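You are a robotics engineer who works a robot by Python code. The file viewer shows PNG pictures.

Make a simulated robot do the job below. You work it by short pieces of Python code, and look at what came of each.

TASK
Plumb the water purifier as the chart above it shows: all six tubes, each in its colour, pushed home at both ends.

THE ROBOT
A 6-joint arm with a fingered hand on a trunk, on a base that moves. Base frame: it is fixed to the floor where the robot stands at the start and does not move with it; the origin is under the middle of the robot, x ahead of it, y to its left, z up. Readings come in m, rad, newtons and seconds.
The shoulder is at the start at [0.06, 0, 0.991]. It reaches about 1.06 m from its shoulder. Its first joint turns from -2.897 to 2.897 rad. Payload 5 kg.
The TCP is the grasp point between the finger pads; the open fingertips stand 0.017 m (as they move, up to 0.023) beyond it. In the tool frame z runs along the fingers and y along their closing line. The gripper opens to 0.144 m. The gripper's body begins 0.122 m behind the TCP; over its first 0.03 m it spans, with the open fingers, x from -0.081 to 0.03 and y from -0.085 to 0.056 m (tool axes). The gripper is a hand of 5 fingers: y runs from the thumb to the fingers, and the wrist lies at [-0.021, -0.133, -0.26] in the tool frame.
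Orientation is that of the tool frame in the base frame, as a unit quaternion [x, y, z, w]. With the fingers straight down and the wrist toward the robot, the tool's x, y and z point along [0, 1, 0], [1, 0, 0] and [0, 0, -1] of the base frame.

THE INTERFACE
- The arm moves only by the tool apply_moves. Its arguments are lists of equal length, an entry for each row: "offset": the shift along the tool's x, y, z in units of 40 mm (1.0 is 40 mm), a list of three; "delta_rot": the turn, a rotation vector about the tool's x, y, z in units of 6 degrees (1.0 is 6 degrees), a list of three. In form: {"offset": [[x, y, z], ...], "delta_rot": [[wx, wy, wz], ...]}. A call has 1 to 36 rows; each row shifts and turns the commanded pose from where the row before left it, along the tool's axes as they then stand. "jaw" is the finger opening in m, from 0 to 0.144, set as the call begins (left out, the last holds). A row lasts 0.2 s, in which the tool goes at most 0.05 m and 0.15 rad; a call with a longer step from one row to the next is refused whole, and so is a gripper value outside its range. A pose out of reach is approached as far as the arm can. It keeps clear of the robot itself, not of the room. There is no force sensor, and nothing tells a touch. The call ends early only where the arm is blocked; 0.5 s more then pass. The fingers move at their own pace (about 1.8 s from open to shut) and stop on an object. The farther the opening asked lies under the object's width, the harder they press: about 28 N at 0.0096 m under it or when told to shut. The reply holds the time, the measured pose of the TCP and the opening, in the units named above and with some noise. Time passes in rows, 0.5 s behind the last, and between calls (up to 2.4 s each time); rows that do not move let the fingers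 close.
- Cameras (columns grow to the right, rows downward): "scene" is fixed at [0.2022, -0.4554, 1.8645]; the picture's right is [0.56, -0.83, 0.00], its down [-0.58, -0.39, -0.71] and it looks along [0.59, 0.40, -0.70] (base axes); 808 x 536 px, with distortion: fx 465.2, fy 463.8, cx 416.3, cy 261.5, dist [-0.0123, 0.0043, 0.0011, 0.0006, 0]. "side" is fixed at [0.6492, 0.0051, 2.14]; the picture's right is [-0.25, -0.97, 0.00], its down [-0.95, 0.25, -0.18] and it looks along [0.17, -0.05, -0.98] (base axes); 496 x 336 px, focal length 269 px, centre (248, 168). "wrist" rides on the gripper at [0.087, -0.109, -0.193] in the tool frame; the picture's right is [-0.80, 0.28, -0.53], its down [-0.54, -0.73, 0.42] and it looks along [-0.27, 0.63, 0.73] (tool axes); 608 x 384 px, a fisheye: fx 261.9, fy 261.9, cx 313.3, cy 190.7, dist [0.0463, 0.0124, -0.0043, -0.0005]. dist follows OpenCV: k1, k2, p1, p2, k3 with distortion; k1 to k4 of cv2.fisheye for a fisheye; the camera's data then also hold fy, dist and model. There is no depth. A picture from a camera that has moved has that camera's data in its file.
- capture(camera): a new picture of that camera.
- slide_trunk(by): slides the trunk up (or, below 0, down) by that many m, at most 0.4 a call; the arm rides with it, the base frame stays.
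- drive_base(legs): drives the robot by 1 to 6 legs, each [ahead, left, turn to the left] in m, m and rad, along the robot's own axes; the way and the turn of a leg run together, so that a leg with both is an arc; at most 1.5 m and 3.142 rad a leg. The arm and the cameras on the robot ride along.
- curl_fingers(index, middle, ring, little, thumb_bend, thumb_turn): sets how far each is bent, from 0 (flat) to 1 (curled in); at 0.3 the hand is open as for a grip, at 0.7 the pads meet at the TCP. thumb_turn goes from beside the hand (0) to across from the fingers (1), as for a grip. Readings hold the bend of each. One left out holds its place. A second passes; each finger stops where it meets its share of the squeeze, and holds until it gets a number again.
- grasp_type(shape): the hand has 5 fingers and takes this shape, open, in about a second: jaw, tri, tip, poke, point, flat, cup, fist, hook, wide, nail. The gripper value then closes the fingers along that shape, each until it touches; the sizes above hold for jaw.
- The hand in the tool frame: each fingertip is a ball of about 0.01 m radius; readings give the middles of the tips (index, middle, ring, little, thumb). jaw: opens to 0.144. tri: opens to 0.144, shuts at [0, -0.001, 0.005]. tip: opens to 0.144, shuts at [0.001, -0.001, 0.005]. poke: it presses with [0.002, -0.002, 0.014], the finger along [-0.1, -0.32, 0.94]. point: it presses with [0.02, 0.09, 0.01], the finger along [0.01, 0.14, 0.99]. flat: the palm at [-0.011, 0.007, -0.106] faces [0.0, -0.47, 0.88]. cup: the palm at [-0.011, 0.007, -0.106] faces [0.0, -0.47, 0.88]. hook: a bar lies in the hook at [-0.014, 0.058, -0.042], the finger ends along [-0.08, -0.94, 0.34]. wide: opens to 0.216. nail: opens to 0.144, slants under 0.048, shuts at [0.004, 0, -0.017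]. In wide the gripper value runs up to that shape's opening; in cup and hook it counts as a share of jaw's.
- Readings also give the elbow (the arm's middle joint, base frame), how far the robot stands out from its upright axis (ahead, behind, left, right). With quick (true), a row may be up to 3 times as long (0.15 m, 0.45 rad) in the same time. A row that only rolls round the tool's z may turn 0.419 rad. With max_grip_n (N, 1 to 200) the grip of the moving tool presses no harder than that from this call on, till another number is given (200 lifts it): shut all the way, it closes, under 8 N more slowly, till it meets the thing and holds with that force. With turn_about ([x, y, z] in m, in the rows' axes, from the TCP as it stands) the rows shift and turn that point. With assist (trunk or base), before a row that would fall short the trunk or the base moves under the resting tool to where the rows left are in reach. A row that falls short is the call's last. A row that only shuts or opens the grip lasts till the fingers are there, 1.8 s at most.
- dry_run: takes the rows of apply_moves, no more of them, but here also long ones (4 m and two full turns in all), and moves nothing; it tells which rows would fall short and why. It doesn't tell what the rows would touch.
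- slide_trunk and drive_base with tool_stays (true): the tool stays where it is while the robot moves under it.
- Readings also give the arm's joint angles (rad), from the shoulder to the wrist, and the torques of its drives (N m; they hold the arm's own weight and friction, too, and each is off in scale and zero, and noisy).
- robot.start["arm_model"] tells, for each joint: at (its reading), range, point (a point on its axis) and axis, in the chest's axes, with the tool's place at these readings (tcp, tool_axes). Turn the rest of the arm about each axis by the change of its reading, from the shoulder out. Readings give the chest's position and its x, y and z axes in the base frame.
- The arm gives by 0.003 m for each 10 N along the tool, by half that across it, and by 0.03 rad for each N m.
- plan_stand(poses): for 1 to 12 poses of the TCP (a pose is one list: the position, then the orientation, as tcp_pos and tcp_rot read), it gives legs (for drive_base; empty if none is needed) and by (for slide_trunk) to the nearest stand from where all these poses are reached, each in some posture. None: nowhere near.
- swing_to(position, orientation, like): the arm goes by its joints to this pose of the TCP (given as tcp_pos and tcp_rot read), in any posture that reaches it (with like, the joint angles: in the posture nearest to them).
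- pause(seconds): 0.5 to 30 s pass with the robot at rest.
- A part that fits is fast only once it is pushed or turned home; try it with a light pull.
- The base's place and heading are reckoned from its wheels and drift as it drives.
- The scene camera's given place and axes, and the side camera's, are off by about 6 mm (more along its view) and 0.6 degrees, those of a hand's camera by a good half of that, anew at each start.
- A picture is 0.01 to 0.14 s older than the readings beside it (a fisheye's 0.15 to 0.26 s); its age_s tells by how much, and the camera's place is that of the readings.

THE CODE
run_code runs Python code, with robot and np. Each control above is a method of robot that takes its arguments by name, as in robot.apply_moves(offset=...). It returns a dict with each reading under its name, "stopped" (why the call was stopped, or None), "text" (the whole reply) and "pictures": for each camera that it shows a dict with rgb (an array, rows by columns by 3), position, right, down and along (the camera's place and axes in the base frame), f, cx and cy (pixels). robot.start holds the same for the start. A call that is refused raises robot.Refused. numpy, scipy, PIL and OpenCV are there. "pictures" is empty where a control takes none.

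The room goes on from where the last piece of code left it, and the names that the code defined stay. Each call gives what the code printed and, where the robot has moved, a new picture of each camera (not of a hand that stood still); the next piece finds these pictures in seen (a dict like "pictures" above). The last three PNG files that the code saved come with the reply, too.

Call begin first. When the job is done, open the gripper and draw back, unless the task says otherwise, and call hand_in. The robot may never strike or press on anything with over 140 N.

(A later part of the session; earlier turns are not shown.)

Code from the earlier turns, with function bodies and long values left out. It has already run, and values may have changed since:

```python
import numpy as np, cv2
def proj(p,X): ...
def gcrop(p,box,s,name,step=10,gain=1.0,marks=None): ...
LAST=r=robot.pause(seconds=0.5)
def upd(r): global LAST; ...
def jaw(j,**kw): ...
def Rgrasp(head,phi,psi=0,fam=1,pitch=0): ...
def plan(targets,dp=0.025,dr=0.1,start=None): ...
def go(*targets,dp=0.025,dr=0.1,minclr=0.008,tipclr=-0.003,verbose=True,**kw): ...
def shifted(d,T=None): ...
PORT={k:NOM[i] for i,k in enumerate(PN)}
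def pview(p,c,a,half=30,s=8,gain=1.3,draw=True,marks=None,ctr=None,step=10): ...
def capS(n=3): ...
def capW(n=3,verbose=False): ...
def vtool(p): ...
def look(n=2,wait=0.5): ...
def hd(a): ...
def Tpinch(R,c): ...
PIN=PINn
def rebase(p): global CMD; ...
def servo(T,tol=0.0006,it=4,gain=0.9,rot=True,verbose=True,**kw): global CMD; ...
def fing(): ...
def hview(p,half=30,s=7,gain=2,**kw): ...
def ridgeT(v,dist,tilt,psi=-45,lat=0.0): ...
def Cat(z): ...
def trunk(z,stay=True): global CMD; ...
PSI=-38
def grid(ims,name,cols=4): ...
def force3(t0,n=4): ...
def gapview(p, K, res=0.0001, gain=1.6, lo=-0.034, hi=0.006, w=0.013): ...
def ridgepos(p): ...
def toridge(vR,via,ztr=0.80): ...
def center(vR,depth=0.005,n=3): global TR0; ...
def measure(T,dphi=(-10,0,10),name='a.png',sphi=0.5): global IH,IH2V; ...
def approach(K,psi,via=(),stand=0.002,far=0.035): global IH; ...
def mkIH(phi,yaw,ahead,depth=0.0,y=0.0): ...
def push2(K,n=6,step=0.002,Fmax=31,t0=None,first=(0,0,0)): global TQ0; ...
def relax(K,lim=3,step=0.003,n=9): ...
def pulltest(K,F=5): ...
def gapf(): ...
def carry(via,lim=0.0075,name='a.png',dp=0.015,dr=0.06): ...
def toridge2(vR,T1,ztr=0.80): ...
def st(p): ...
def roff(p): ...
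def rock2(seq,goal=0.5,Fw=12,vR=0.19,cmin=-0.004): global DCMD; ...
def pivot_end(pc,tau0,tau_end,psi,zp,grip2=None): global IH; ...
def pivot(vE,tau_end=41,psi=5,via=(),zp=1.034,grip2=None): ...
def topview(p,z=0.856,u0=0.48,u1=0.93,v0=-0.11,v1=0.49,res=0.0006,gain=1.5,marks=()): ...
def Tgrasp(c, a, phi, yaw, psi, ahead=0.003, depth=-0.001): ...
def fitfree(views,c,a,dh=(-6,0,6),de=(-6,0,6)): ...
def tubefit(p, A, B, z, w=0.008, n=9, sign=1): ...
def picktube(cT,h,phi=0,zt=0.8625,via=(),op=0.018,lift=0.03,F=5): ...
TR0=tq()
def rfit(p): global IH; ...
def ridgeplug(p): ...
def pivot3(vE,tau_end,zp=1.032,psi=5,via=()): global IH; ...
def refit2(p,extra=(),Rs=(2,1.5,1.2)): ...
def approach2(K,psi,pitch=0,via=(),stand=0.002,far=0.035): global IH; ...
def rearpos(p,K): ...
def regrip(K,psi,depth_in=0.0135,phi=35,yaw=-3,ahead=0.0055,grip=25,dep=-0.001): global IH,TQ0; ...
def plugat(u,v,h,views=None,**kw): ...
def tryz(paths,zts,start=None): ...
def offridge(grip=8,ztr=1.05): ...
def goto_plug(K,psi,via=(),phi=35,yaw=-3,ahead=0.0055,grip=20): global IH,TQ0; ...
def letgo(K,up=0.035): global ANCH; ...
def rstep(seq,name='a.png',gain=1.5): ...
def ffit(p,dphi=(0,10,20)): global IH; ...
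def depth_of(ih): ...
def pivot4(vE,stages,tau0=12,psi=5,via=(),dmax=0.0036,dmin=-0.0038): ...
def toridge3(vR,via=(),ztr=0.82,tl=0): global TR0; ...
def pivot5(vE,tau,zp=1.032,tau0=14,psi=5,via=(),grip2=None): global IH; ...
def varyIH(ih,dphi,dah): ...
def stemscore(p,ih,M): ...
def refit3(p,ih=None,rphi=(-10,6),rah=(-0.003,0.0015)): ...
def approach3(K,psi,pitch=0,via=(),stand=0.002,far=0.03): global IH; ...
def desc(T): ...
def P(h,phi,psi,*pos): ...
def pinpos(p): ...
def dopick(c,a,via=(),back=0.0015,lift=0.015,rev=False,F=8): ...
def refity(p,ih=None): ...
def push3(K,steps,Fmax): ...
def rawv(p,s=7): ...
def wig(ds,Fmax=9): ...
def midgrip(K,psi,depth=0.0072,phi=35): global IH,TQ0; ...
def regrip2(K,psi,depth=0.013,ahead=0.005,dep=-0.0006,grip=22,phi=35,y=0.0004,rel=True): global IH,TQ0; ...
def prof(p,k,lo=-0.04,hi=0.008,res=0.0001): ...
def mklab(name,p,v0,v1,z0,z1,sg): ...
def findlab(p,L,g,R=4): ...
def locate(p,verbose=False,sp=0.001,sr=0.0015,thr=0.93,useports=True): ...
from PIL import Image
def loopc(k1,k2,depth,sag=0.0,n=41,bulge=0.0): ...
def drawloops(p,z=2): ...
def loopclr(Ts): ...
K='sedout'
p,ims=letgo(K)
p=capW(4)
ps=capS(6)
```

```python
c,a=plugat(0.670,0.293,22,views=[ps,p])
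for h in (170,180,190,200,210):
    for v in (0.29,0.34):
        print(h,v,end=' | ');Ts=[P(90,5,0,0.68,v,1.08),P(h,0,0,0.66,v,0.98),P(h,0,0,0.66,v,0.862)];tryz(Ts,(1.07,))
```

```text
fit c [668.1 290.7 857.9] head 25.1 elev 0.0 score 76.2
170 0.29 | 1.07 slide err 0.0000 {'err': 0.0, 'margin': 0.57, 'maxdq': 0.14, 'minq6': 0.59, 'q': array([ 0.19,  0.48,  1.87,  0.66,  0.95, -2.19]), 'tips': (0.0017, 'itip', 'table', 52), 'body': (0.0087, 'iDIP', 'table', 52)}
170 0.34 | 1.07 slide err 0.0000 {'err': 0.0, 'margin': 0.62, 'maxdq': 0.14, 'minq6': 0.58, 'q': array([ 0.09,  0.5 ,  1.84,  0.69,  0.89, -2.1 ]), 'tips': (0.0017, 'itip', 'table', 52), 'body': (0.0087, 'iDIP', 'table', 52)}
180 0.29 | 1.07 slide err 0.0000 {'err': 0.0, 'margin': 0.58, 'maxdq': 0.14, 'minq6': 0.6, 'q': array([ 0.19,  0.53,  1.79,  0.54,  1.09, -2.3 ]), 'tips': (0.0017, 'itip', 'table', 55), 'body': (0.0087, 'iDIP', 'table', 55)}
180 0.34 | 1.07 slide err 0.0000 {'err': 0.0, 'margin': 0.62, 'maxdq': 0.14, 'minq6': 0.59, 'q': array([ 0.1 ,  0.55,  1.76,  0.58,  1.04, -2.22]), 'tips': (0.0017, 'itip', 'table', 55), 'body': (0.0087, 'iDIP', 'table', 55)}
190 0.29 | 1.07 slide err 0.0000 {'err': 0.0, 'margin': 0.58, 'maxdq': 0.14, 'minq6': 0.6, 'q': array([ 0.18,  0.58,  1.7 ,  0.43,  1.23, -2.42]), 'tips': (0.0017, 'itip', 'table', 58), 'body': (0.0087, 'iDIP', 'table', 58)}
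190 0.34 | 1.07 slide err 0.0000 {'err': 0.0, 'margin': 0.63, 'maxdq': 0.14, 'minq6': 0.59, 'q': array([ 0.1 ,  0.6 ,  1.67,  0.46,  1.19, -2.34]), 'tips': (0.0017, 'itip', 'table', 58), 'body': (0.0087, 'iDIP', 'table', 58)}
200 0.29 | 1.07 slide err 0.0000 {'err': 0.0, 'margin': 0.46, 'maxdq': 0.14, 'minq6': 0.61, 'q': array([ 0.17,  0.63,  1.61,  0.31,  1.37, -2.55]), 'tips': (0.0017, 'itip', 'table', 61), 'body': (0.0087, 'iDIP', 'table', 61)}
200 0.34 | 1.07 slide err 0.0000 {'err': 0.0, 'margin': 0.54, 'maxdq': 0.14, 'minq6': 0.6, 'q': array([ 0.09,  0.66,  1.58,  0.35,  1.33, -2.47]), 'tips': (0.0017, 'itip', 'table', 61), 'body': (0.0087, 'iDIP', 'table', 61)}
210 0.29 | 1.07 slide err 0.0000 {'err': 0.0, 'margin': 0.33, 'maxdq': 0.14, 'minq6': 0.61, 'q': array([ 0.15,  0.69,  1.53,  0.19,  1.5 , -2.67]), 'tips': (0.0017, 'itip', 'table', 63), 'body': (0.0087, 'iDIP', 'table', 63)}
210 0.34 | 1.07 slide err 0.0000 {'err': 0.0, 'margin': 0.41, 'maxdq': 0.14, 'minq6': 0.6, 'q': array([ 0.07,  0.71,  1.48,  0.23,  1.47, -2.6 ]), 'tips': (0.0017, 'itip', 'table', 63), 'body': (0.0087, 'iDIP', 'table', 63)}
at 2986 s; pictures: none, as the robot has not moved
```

```python
def ridgeness(p,s=1.0):
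    g=(p['rgbf'] if 'rgbf' in p else p['rgb']).astype(np.float32).mean(2);return cv2.GaussianBlur(g,(0,0),s)-cv2.GaussianBlur(g,(0,0),4*s)
def tube3(views,us,v0,z0,dv=0.03,dz=0.04):
    G=[ridgeness(q) for q in views];out=[]
    for u,v,z in zip(us,v0,z0):
        A,B=np.meshgrid(np.arange(v-dv,v+dv,0.0005),np.arange(max(z-dz,0.852),z+dz,0.0005));X=np.stack([np.full_like(A,u),A,B],-1);sc=1
        for q,g in zip(views,G):
            uv=proj(q,X.reshape(-1,3)).reshape(*A.shape,2).astype(np.float32);sc=sc*np.clip(cv2.remap(g,uv[...,0],uv[...,1],cv2.INTER_CUBIC),0,None)
        i=np.unravel_index(np.argmax(sc),sc.shape);out.append(X[i]);print(np.round(X[i],4),int(sc[i]))
    return np.array(out)
T=P(50,20,5,0.66,0.22,1.04);print(loopclr(plan([P(35,20,5,0.70,0.20,1.15),T])))
ANCH=None
go(P(35,20,5,0.70,0.20,1.15),T,verbose=False,jaw=0.022,max_grip_n=10);p=capW(3);rebase(p);ps=capS(6);print(p['nports'])
us=np.arange(0.68,0.80,0.015);X=tube3([p,ps],us,0.287+(us-0.657)*0.24,0.858+(us-0.657)*0.65,dv=0.02,dz=0.03)
```

```text
{'blue': (0.144, 'iPIP'), 'red': (0.204, 'iDIP'), 'cp': (0.169, 'iDIP'), 'ms': (0.187, 'ttip')}
13
[0.68   0.2925 0.9025] 177
[0.695  0.2941 0.8792] 307
[0.71   0.2957 0.8624] 432
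[0.725  0.3013 0.8882] 123
[0.74   0.3069 0.882 ] 133
[0.755  0.3095 0.9517] 102
[0.77   0.3126 0.9544] 453
[0.785  0.3147 0.9712] 620
at 2989 s; pictures: scene, wrist, side
```

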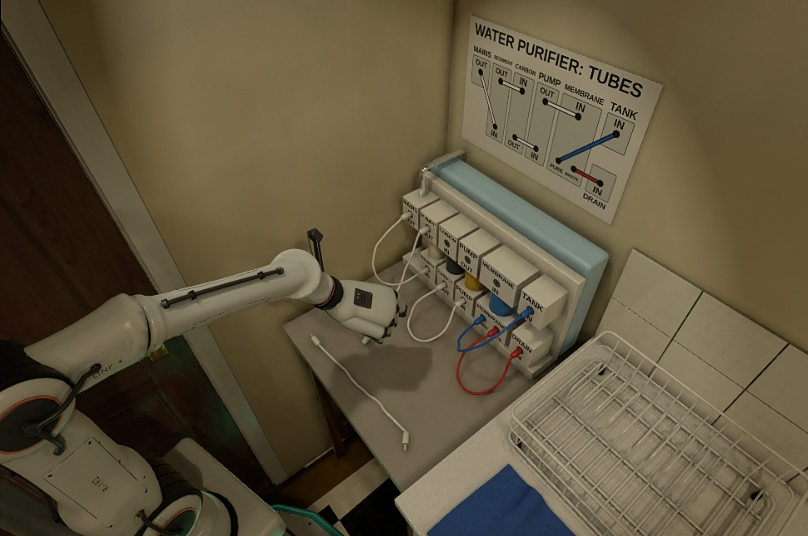

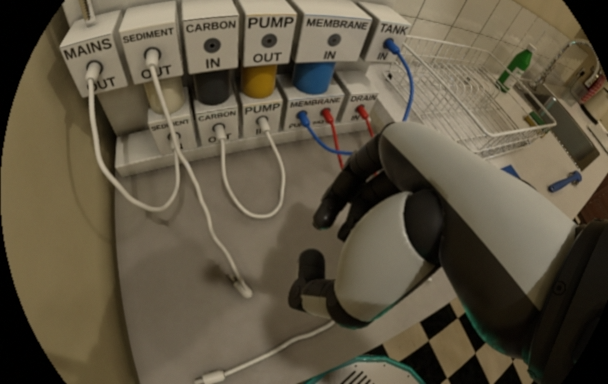

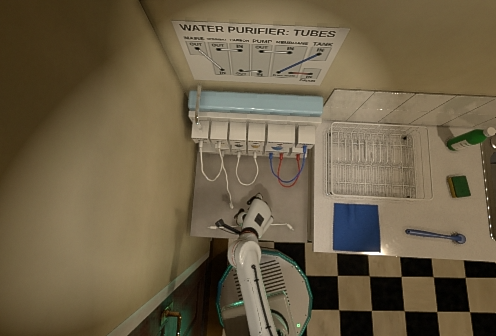

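```python
pA=p;go(P(40,20,5,0.68,0.12,1.10),verbose=False);p=capW(3);rebase(p);ps=capS(6);print(p['nports'])
us=np.arange(0.675,0.80,0.01);X=tube3([pA,ps],us,0.287+(us-0.657)*0.22,0.862+(us-0.657)*0.75,dv=0.02,dz=0.025)
im=cv2.resize(np.clip(p['rgb']*1.3,0,255).astype(np.uint8),None,fx=2,fy=2,interpolation=cv2.INTER_CUBIC)
for x,y in proj(p,X): cv2.circle(im,(int((x+.5)*2),int((y+.5)*2)),2,(255,0,0),-1)
Image.fromarray(im).save('a.png')
```

```text
12
[0.675  0.2895 0.871 ] 444
[0.685  0.2922 0.873 ] 209
[0.695  0.2939 0.879 ] 239
[0.705  0.2951 0.873 ] 332
[0.715  0.3033 0.9305] 200
[0.725  0.3075 0.936 ] 281
[0.735  0.3097 0.9455] 335
[0.745  0.3099 0.932 ] 678
[0.755  0.3096 0.9495] 761
[0.765  0.3123 0.9645] 560
[0.775  0.3135 0.957 ] 603
[0.785  0.3142 0.9425] 790
[0.795  0.3149 0.9405] 564
at 2990 s; pictures: scene, wrist, side, a.png
```

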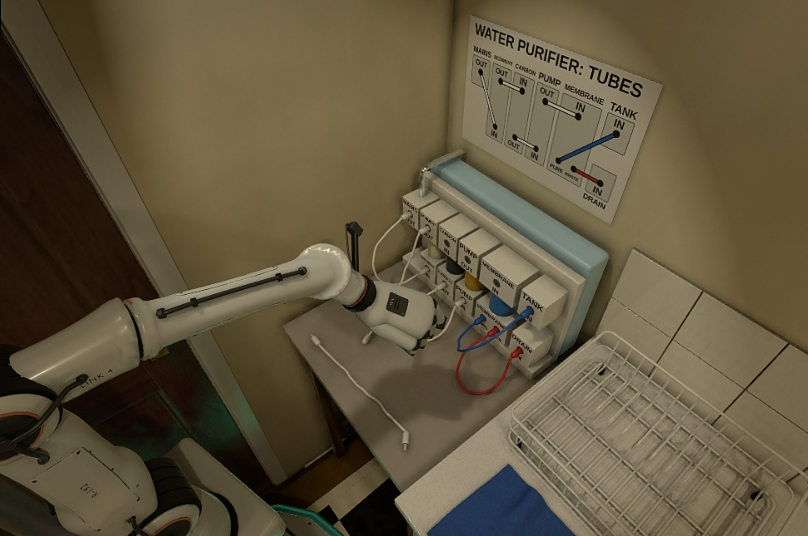

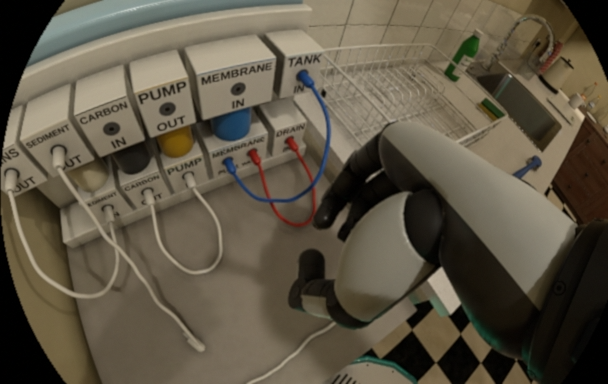

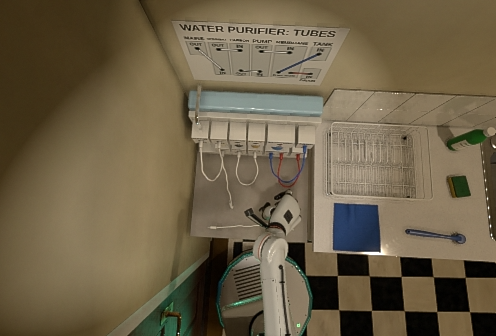

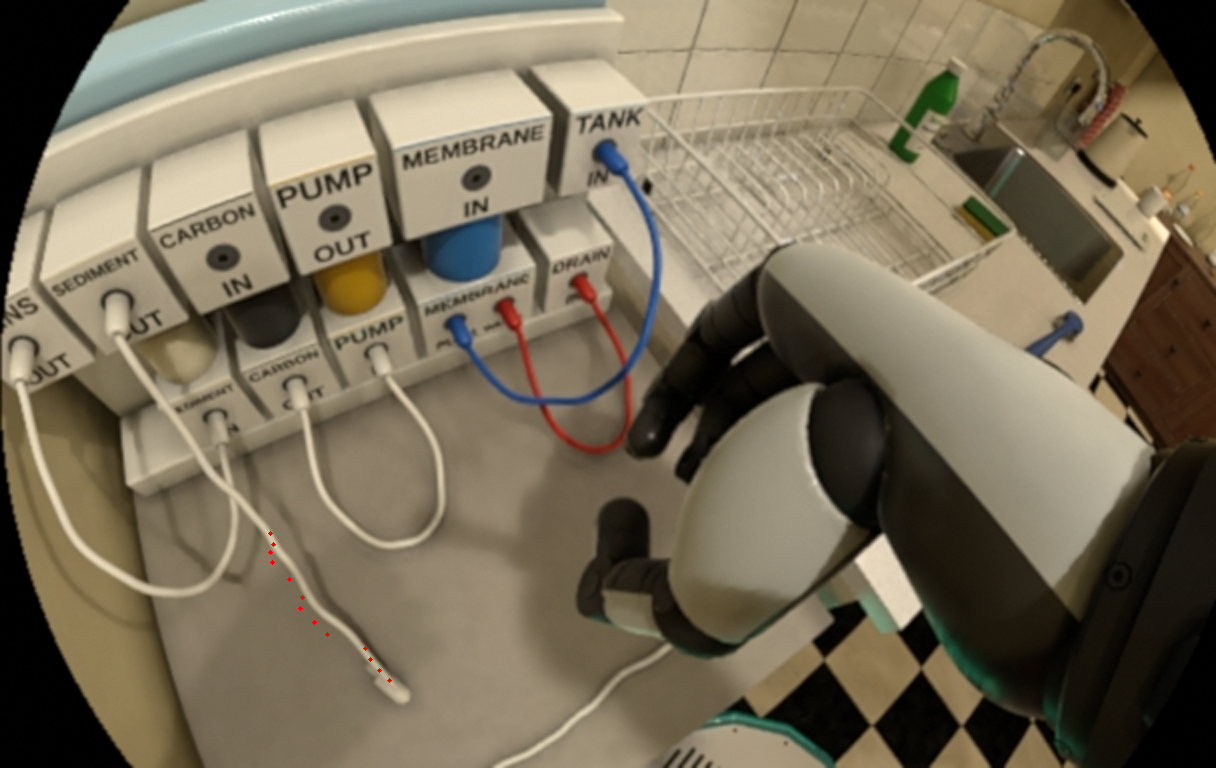

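```python
pB=p;us=np.arange(0.675,0.87,0.012);X=tube3([pA,pB],us,0.287+(us-0.657)*0.2,0.858+(us-0.657)*0.5+(us-0.657)**2*1.7,dv=0.02,dz=0.035)
```

```text
[0.675  0.2891 0.87  ] 385
[0.687  0.2925 0.877 ] 557
[0.699  0.2949 0.881 ] 1066
[0.711  0.2973 0.885 ] 875
[0.723  0.3012 0.8924] 910
[0.735  0.3076 0.8983] 936
[0.747  0.311  0.9103] 593
[0.759  0.3104 0.9187] 796
[0.771  0.3113 0.9281] 833
[0.783  0.3142 0.937 ] 1051
[0.795  0.3151 0.9479] 1161
[0.807  0.3185 0.9597] 1205
[0.819  0.3229 0.9696] 1209
[0.831  0.3293 0.988 ] 964
[0.843  0.3312 0.9973] 644
[0.855  0.3326 1.0191] 507
[0.867 0.336 1.056] 1054
at 2990 s; pictures: none, as the robot has not moved
```

```python
cT=np.array([0.702,0.2955,0.8815]);Rg=Rgrasp(13,20,18);Tg=Tpinch(Rg,cT);zt_=Rg[:,2]
pre=[P(25,20,12,0.68,0.24,1.02),Tpinch(Rg,cT-0.06*zt_),Tpinch(Rg,cT-0.025*zt_)]
tryz(pre+[Tg,Tpinch(Rg,[0.675,0.30,0.925])],(1.07,));print(loopclr(plan(pre+[Tg,Tpinch(Rg,[0.72,0.303,0.88])])))
go(*pre,dp=0.018,verbose=False);p=look(2);rebase(p);p=servo(pre[-1],it=2,tol=0.001)
im=cv2.resize(np.clip(p['rgb']*1.3,0,255).astype(np.uint8),None,fx=3,fy=3,interpolation=cv2.INTER_CUBIC)
for x,y in proj(p,X): cv2.circle(im,(int((x+.5)*3),int((y+.5)*3)),2,(255,0,0),-1)
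Image.fromarray(im[450:950,450:1200]).save('a.png')
```

```text
1.07 slide err 0.0000 {'err': 0.0, 'margin': 0.5, 'maxdq': 0.07, 'minq6': 0.85, 'q': array([-0.22,  0.26,  1.98, -0.85,  0.95,  2.18]), 'tips': (0.0145, 'itip', 'table', 21), 'body': (0.0145, 'iDIP', 'table', 21)}
{'blue': (0.113, 'iDIP'), 'red': (0.155, 'iPIP'), 'cp': (0.03, 'iDIP'), 'ms': (0.073, 'tMCP')}
servo 1 left mm [0.1 0.1 0.5] deg [-0.1   0.11  0.02] ports 0
at 2997 s; pictures: scene, wrist, side, a.png
```

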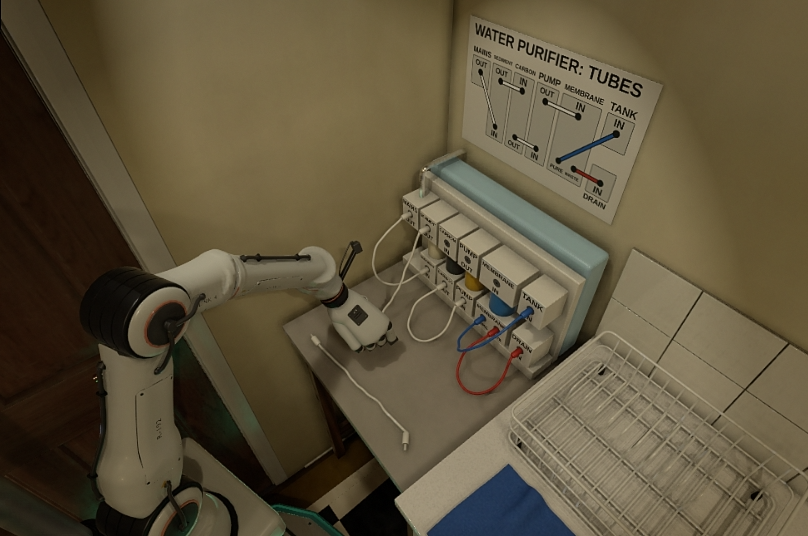

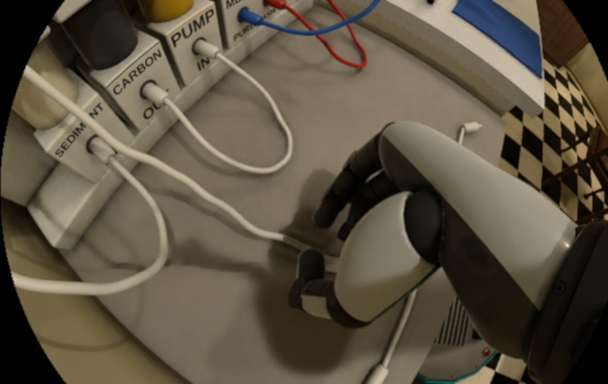

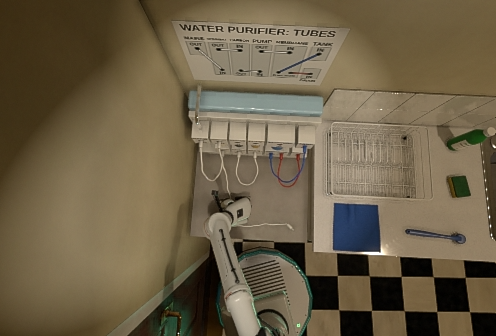

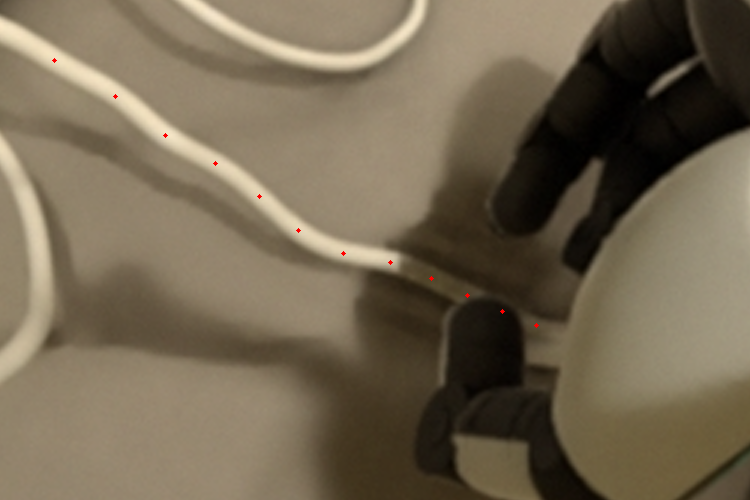

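```python
go(Tpinch(Rg,cT+0.001*zt_),dp=0.006,verbose=False);p=look(1);im1=hview(p,34,5,gain=1.8)
jaw(0.0,max_grip_n=8);upd(robot.pause(seconds=1.0));print(fing());p=look(1);im2=hview(p,34,5,gain=1.8)
go(Tpinch(Rg,[0.695,0.297,0.905]),Tpinch(Rg,[0.678,0.300,0.93]),dp=0.008,verbose=False);p=look(2,1.0);print(fing());ps=capS(4)
grid([im1,im2,hview(p,34,5,gain=1.8),gcrop(ps,(335,300,405,370),5,None,gain=1.6)],'a.png',4)
```

```text
open 0.0001 idx [0.0063, 0.0092, -0.0154] th [0.0025, -0.0141, -0.017] tq [0.02, -24.19, -0.82, -12.11, -1.17, -0.22, -0.04]
open 0.0001 idx [0.0063, 0.0092, -0.0154] th [0.0025, -0.0141, -0.017] tq [-0.64, -22.97, -1.43, -12.69, -1.4, -0.46, 0.01]
at 3007 s; pictures: scene, wrist, side, a.png
```

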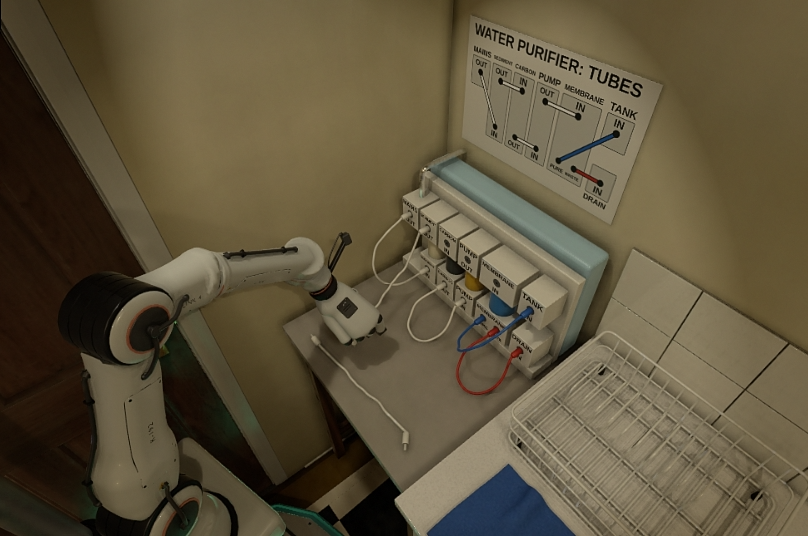

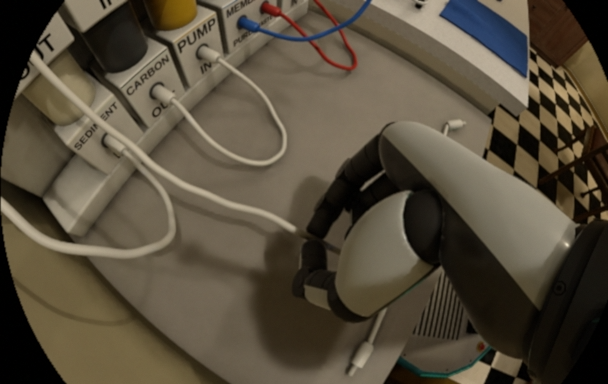

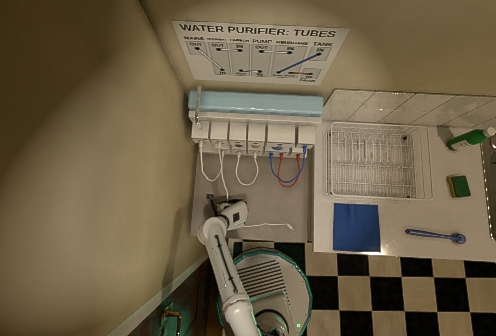

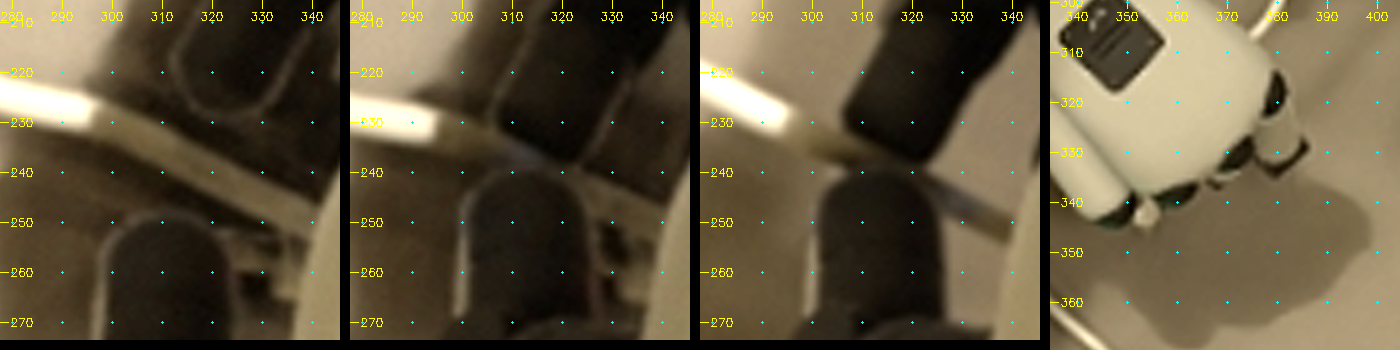

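```python
go(Tpinch(Rg,[0.680,0.302,0.921]),Tpinch(Rg,[0.690,0.304,0.912]),Tpinch(Rg,[0.706,0.306,0.897]),Tpinch(Rg,[0.718,0.308,0.880]),dp=0.004,verbose=False);p=look(1,0.6);ps=capS(4)
im1=gcrop(ps,(335,300,405,370),5,None,gain=1.6)
jaw(0.018,max_grip_n=10);upd(robot.pause(seconds=0.6));go(shifted(-0.03*zt_),dp=0.008,verbose=False);go(P(25,20,12,0.68,0.25,1.02),P(50,20,5,0.66,0.22,1.04),verbose=False);p=capW(3);rebase(p)
```

```text
at 3018 s; pictures: scene, wrist, side
```

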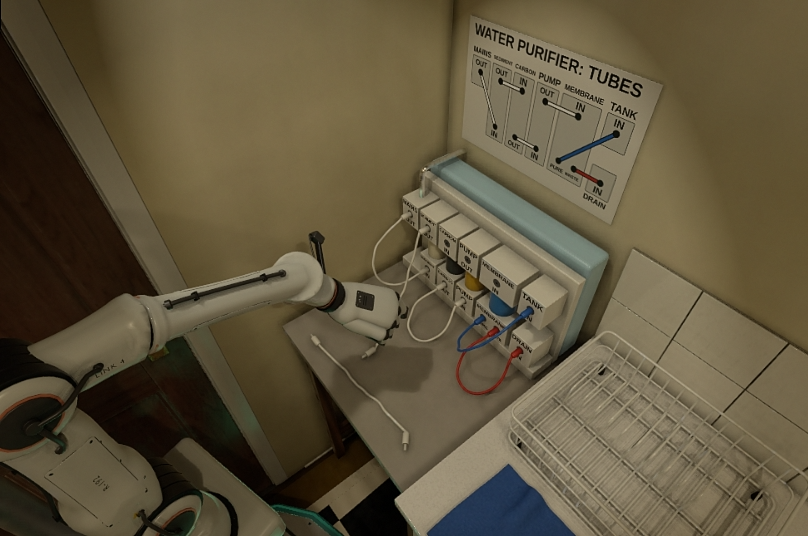

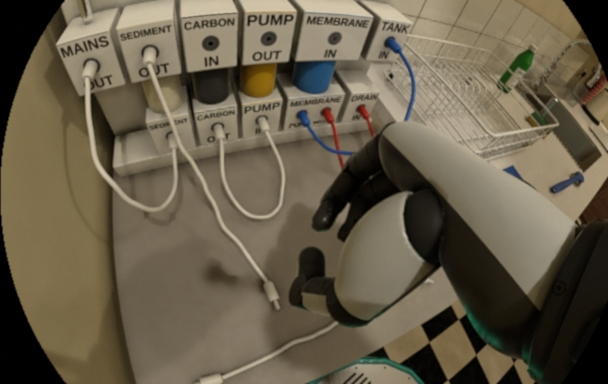

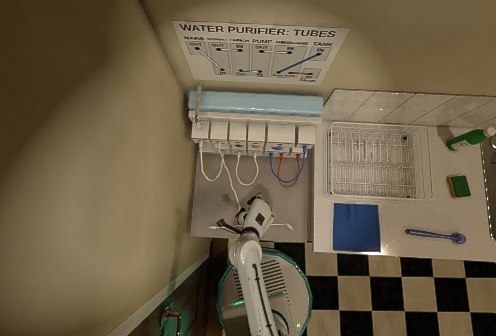

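```python
pA=p;ps=capS(6);Image.fromarray(topview(p,u0=0.55,u1=0.80,v0=0.16,v1=0.40,res=0.0004)).save('a.png')
c,a=plugat(0.655,0.26,190,views=[ps,p],dn=(-0.008,-0.004,0,0.004,0.008),dh=(-15,0,15),ds=(-0.008,0,0.008));grid([pview(p,c,a,25,7,gain=1.4),pview(ps,c,a,17,10,gain=1.5)],'b.png')
```

```text
fit c [655.9 251.8 857.8] head -176.3 elev 0.0 score 97.4
at 3018 s; pictures: a.png, b.png
```

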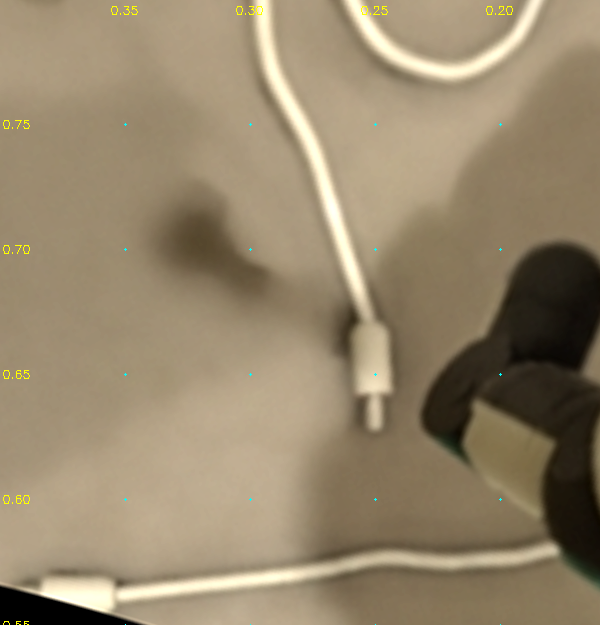

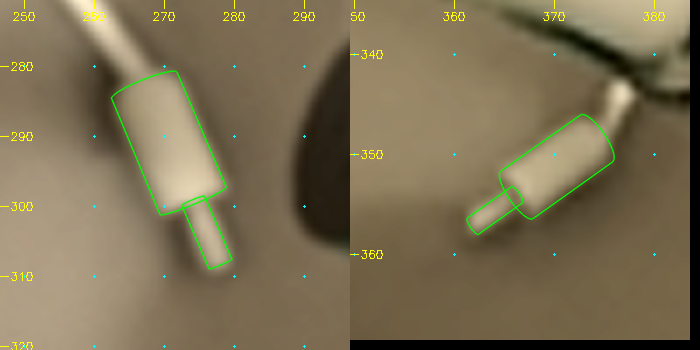

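```python
Tg=Tpinch(Rgrasp(hd(a),0),np.r_[c[:2],0.862])
pre=[P(100,8,0,0.655,0.24,1.03),P(150,0,0,0.65,0.25,1.0),P(183.7,0,0,0.65,0.25,0.96)]
via=[P(183,5,0,0.662,0.254,0.895),P(180,10,0,0.672,0.25,0.96),P(170,14,0,0.69,0.24,1.05),P(140,16,-5,0.715,0.225,1.12),P(105,18,-15,0.76,0.205,1.15),P(90,18,-22,0.80,0.195,1.16)]
via2=[P(90,14,-30,.845,0.185,1.16)]
tryz(pre+[Tg]+via,(0.95,1.0,1.07));print(loopclr(plan(pre+[Tg]+via)))
```

```text
0.95 slide err 0.0000 {'err': 0.0, 'margin': 0.59, 'maxdq': 0.1, 'minq6': 0.59, 'q': array([ 0.3 , -0.02,  1.65,  0.36,  0.59, -0.41]), 'tips': (0.0017, 'itip', 'table', 47), 'body': (0.0087, 'iDIP', 'table', 47)}
1.0 slide err 0.0000 {'err': 0.0, 'margin': 0.48, 'maxdq': 0.11, 'minq6': 0.47, 'q': array([ 0.3 , -0.01,  1.77,  0.53,  0.47, -0.53]), 'tips': (0.0017, 'itip', 'table', 47), 'body': (0.0087, 'iDIP', 'table', 47)}
1.07 slide err 0.0000 {'err': 0.0, 'margin': 0.37, 'maxdq': 0.14, 'minq6': 0.34, 'q': array([ 0.3 ,  0.02,  1.9 ,  0.91,  0.34, -0.86]), 'tips': (0.0017, 'itip', 'table', 47), 'body': (0.0087, 'iDIP', 'table', 47)}
{'blue': (0.09, 'wrist'), 'red': (0.15, 'palm2'), 'cp': (0.054, 'lPIP'), 'ms': (0.079, 'lPIP')}
at 3018 s; pictures: none, as the robot has not moved
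```

```python
trunk(1.0);p,c,a=dopick(c,a,via=pre,back=0.002,lift=0.004,F=8.5);print(gapf());ANCH=PORT['sedout']-[0.027,0,0]
```

```text
trunk 1.006 [0.66  0.222 1.019] [-0.009, -0.187, 0.0, 2.082, -0.702, 0.852, 1.199]
at [0.6621 0.2538 0.8951] err mm/deg [0.8 1.1 0.1] [-0.02  0.11  0.15] open 0.0259
fit c [656.6 252.5 857.8] head -176.4 elev 0.0 score 42.0
ports 1 diff [ 0.8  0.6 -0.1]
servo 2 left mm [-1.   1.2  0.8] deg [ 0.03  0.03 -0.11] ports 0
down 4 F 9.3 seen [ 1.4  1.4 -1.6]
shut open 0.0113 idx [0.0039, 0.0144, -0.0173] th [0.002, -0.0169, -0.0173] tq [0.36, -22.9, -1.29, -10.06, 0.7, 0.62, -0.05]
held? open 0.0089 idx [0.005, 0.0132, -0.0163] th [0.002, -0.0169, -0.0173] tq [-0.61, -25.3, -0.97, -13.0, 2.09, 1.48, 0.0]
10.099999999999998
at 3040 s; pictures: scene, wrist, side, b.png, a.png
```

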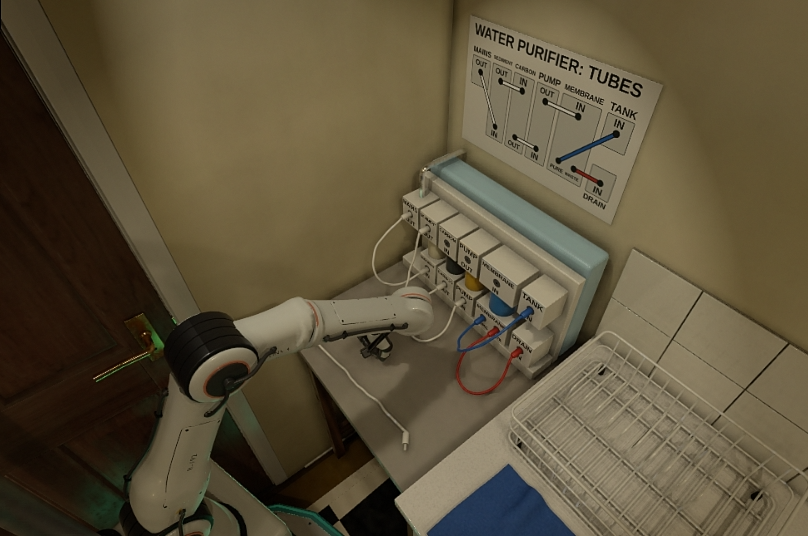

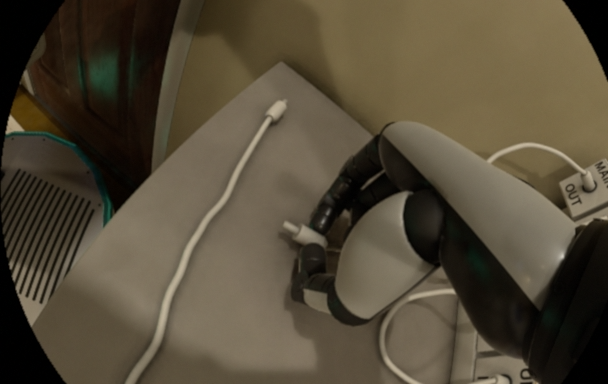

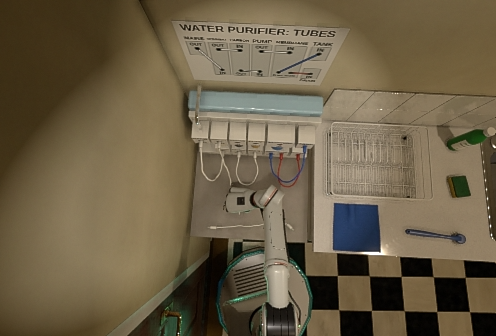

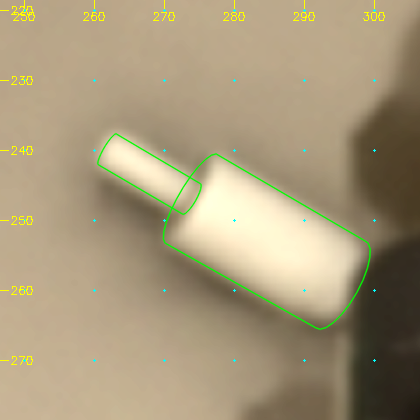

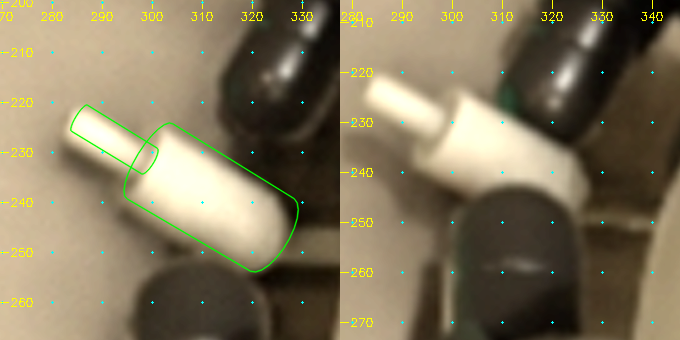

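```python
ok=carry(via[:3],dp=0.012)
```

```text
open 0.0089 gap 10.1 [0.664 0.255 0.878]
open 0.0089 gap 10.1 [0.672 0.25  0.943]
open 0.0089 gap 10.1 [0.689 0.241 1.033]
at 3046 s; pictures: scene, wrist, side, a.png
```

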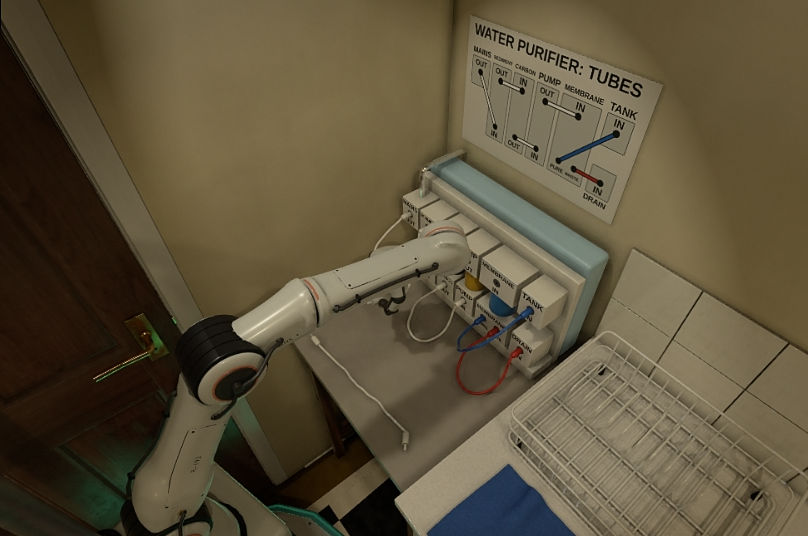

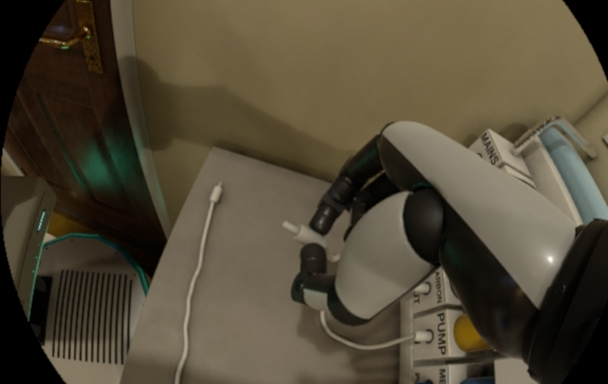

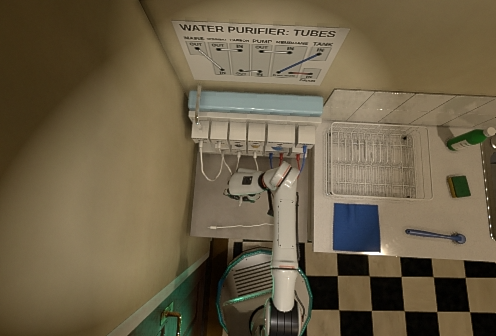

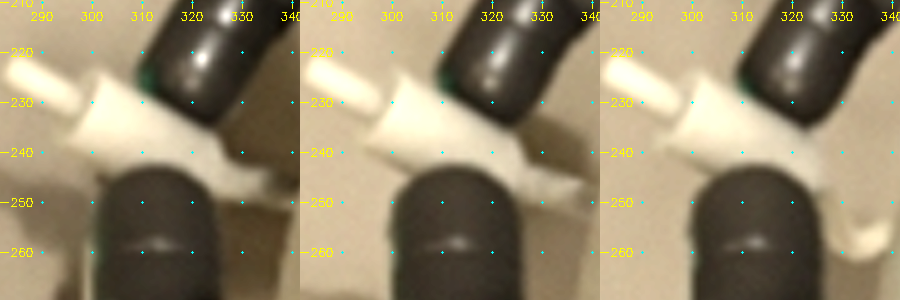

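```python
ok=carry(via[3:],dp=0.012,name='b.png')
if ok:
    vR=0.188;tryz(via2+[ridgeT(vR,0.05,8,PSI),ridgeT(vR,0.028,0,PSI),ridgeT(vR,0.007,0,PSI),ridgeT(vR,0.006,15,PSI)],(0.81,))
    p=toridge3(vR,via2,ztr=0.81,tl=0);IH=mkIH(0,0,0.004,0.004);print(ridgepos(p),p['nports']);grid([rfit(p)],'a.png')
```

```text
open 0.0089 gap 10.1 [0.715 0.227 1.103]
open 0.0089 gap 10.1 [0.764 0.208 1.133]
open 0.0089 gap 10.1 [0.807 0.197 1.144]
0.81 slide err 0.0000 {'err': 0.0, 'margin': 1.18, 'maxdq': 0.2, 'minq6': 0.4, 'q': array([ 0.29,  0.21,  1.29,  0.45,  0.42, -0.47]), 'tips': (0.0088, 'itip', 'pur', 16), 'body': (0.028, 'iDIP', 'pur', 16)}
trunk 0.8085 [0.806 0.197 1.145] [0.297, 0.07, 0.0, 1.199, 0.063, 0.984, -0.286]
servo 1 left mm [ 0.3 -0.4  0.3] deg [-0.12  0.05 -0.08] ports 7
open 0.0090 idx [0.005, 0.0132, -0.0163] th [0.002, -0.0169, -0.0173] tq [-0.54, -25.55, -1.18, -18.02, -0.28, -3.11, 0.04] 10.1
(18.0, -0.4) 7
in hand c [  8.7  -1.  -11.9] phi -3.1 yaw -5.7 depth 5.4 ahead 5.0 score 30.0
at 3062 s; pictures: scene, wrist, side, b.png, a.png
```

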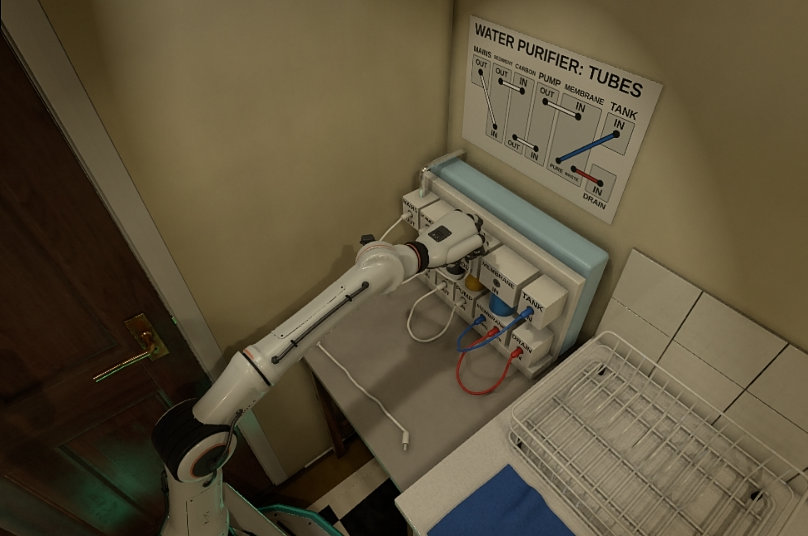

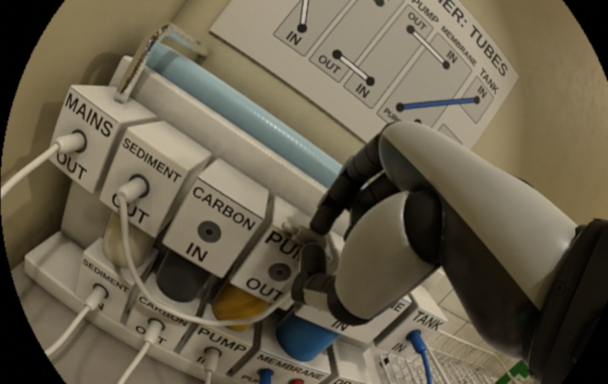

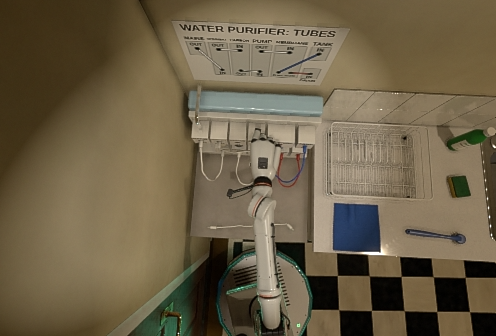

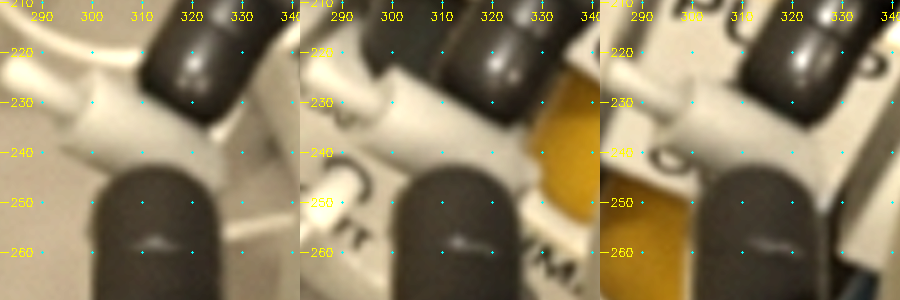

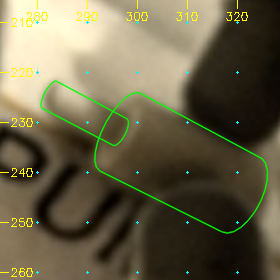

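```python
p=rstep([(0,12.5,vR),(0,9.5,vR),(0,7.6,vR),(0,6.4,vR)])
```

```text
tilt 0 cmd 12.5: d 12.2 lat -1.4 v 186.9 open 9.1 gap 10.1 | in hand c [  8.7  -1.1 -12.2] phi -0.3 yaw -3.0 depth 4.8 ahead 5.2 score 29.0
tilt 0 cmd 9.5: d 11.3 lat -0.6 v 187.0 open 9.6 gap 9.7 | in hand c [  8.4  -1.5 -12.7] phi 0.9 yaw -1.7 depth 4.2 ahead 5.0 score 27.8
tilt 0 cmd 7.6: d 10.4 lat -1.4 v 187.1 open 10.0 gap 9.7 | in hand c [  8.2  -1.6 -12.6] phi 5.0 yaw -4.5 depth 4.0 ahead 5.1 score 28.8
tilt 0 cmd 6.4: d 10.2 lat -1.4 v 187.3 open 9.1 gap 9.9 | in hand c [  7.6  -2.2 -12.1] phi -4.6 yaw -9.5 depth 5.2 ahead 4.0 score 29.7
at 3066 s; pictures: scene, wrist, side, a.png
```

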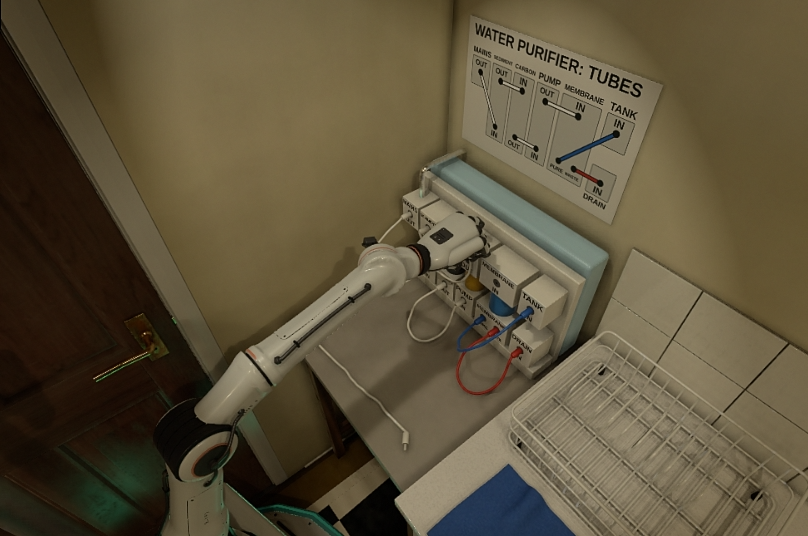

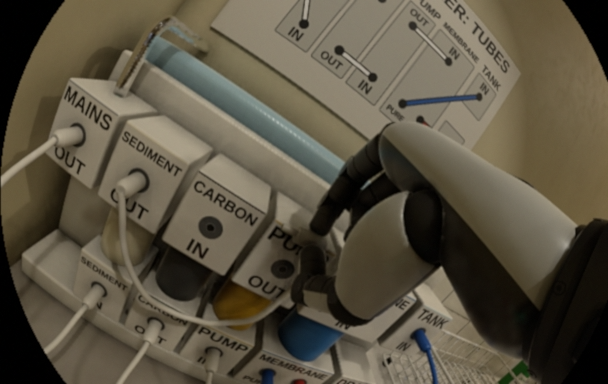

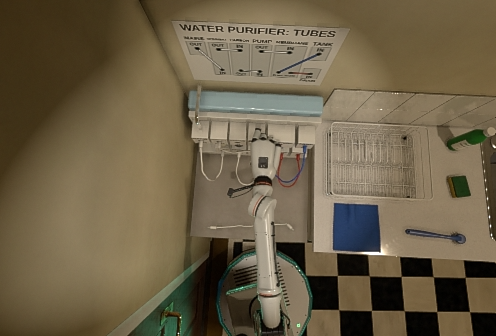

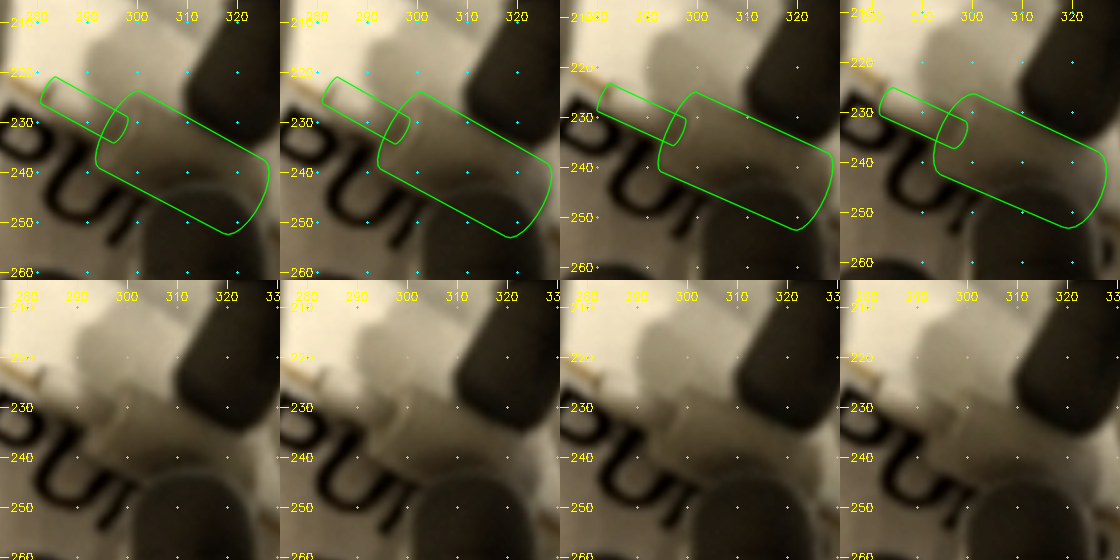

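```python
print(fing(),force3(TR0,1)[0])
def rstep2(seq,name='a.png',gain=1.5):
    ims=[];raw=[]
    for tl,dc,vR,lat in seq:
        go(ridgeT(vR,dc/1000,tl,PSI,lat/1000),minclr=-0.015,tipclr=-0.02,verbose=False,dr=0.04,dp=0.002);p=look(3,0.5);d=ridgepos(p)
        print('tilt %.0f cmd %.1f: d %.1f lat %.1f v %.1f open %.1f gap %.1f |'%(tl,dc,d[0],d[1],(vtool(p)@np.r_[PIN,1])[1]*1000,LAST['opening']*1000,gapf()),LAST['fingertips'][0],LAST['fingertips'][4],end=' ');ims.append(rfit(p));raw.append(gcrop(p,(275,205,331,261),5,None,gain=gain))
        if gapf()<2.5: print('LOST?');break
        if d[0]<7.6: print('deep enough');break
    grid(ims+raw,name,len(ims));return p
p=rstep2([(0,7.0,vR,2.0),(8,6.5,vR,2.0)])
```

```text
open 0.0091 idx [0.0054, 0.0121, -0.0178] th [0.0032, -0.0178, -0.0168] tq [-0.35, -21.95, -0.9, -16.02, -0.13, -3.15, 0.12] [-6.1 -0.8  2.7]
tilt 0 cmd 7.0: d 10.6 lat 0.5 v 187.5 open 10.2 gap 11.3 | [0.0054, 0.0121, -0.0178] [0.0033, -0.0192, -0.0181] in hand c [  8.7  -3.  -13.1] phi -8.9 yaw -9.4 depth 4.7 ahead 4.8 score 29.9
tilt 8 cmd 6.5: d 10.2 lat 0.8 v 187.0 open 9.9 gap 10.1 | [0.0054, 0.0121, -0.0178] [0.0043, -0.018, -0.0177] in hand c [  9.2  -2.3 -13.3] phi 1.2 yaw -4.2 depth 3.6 ahead 5.9 score 29.7
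at 3070 s; pictures: scene, wrist, side, a.png
```

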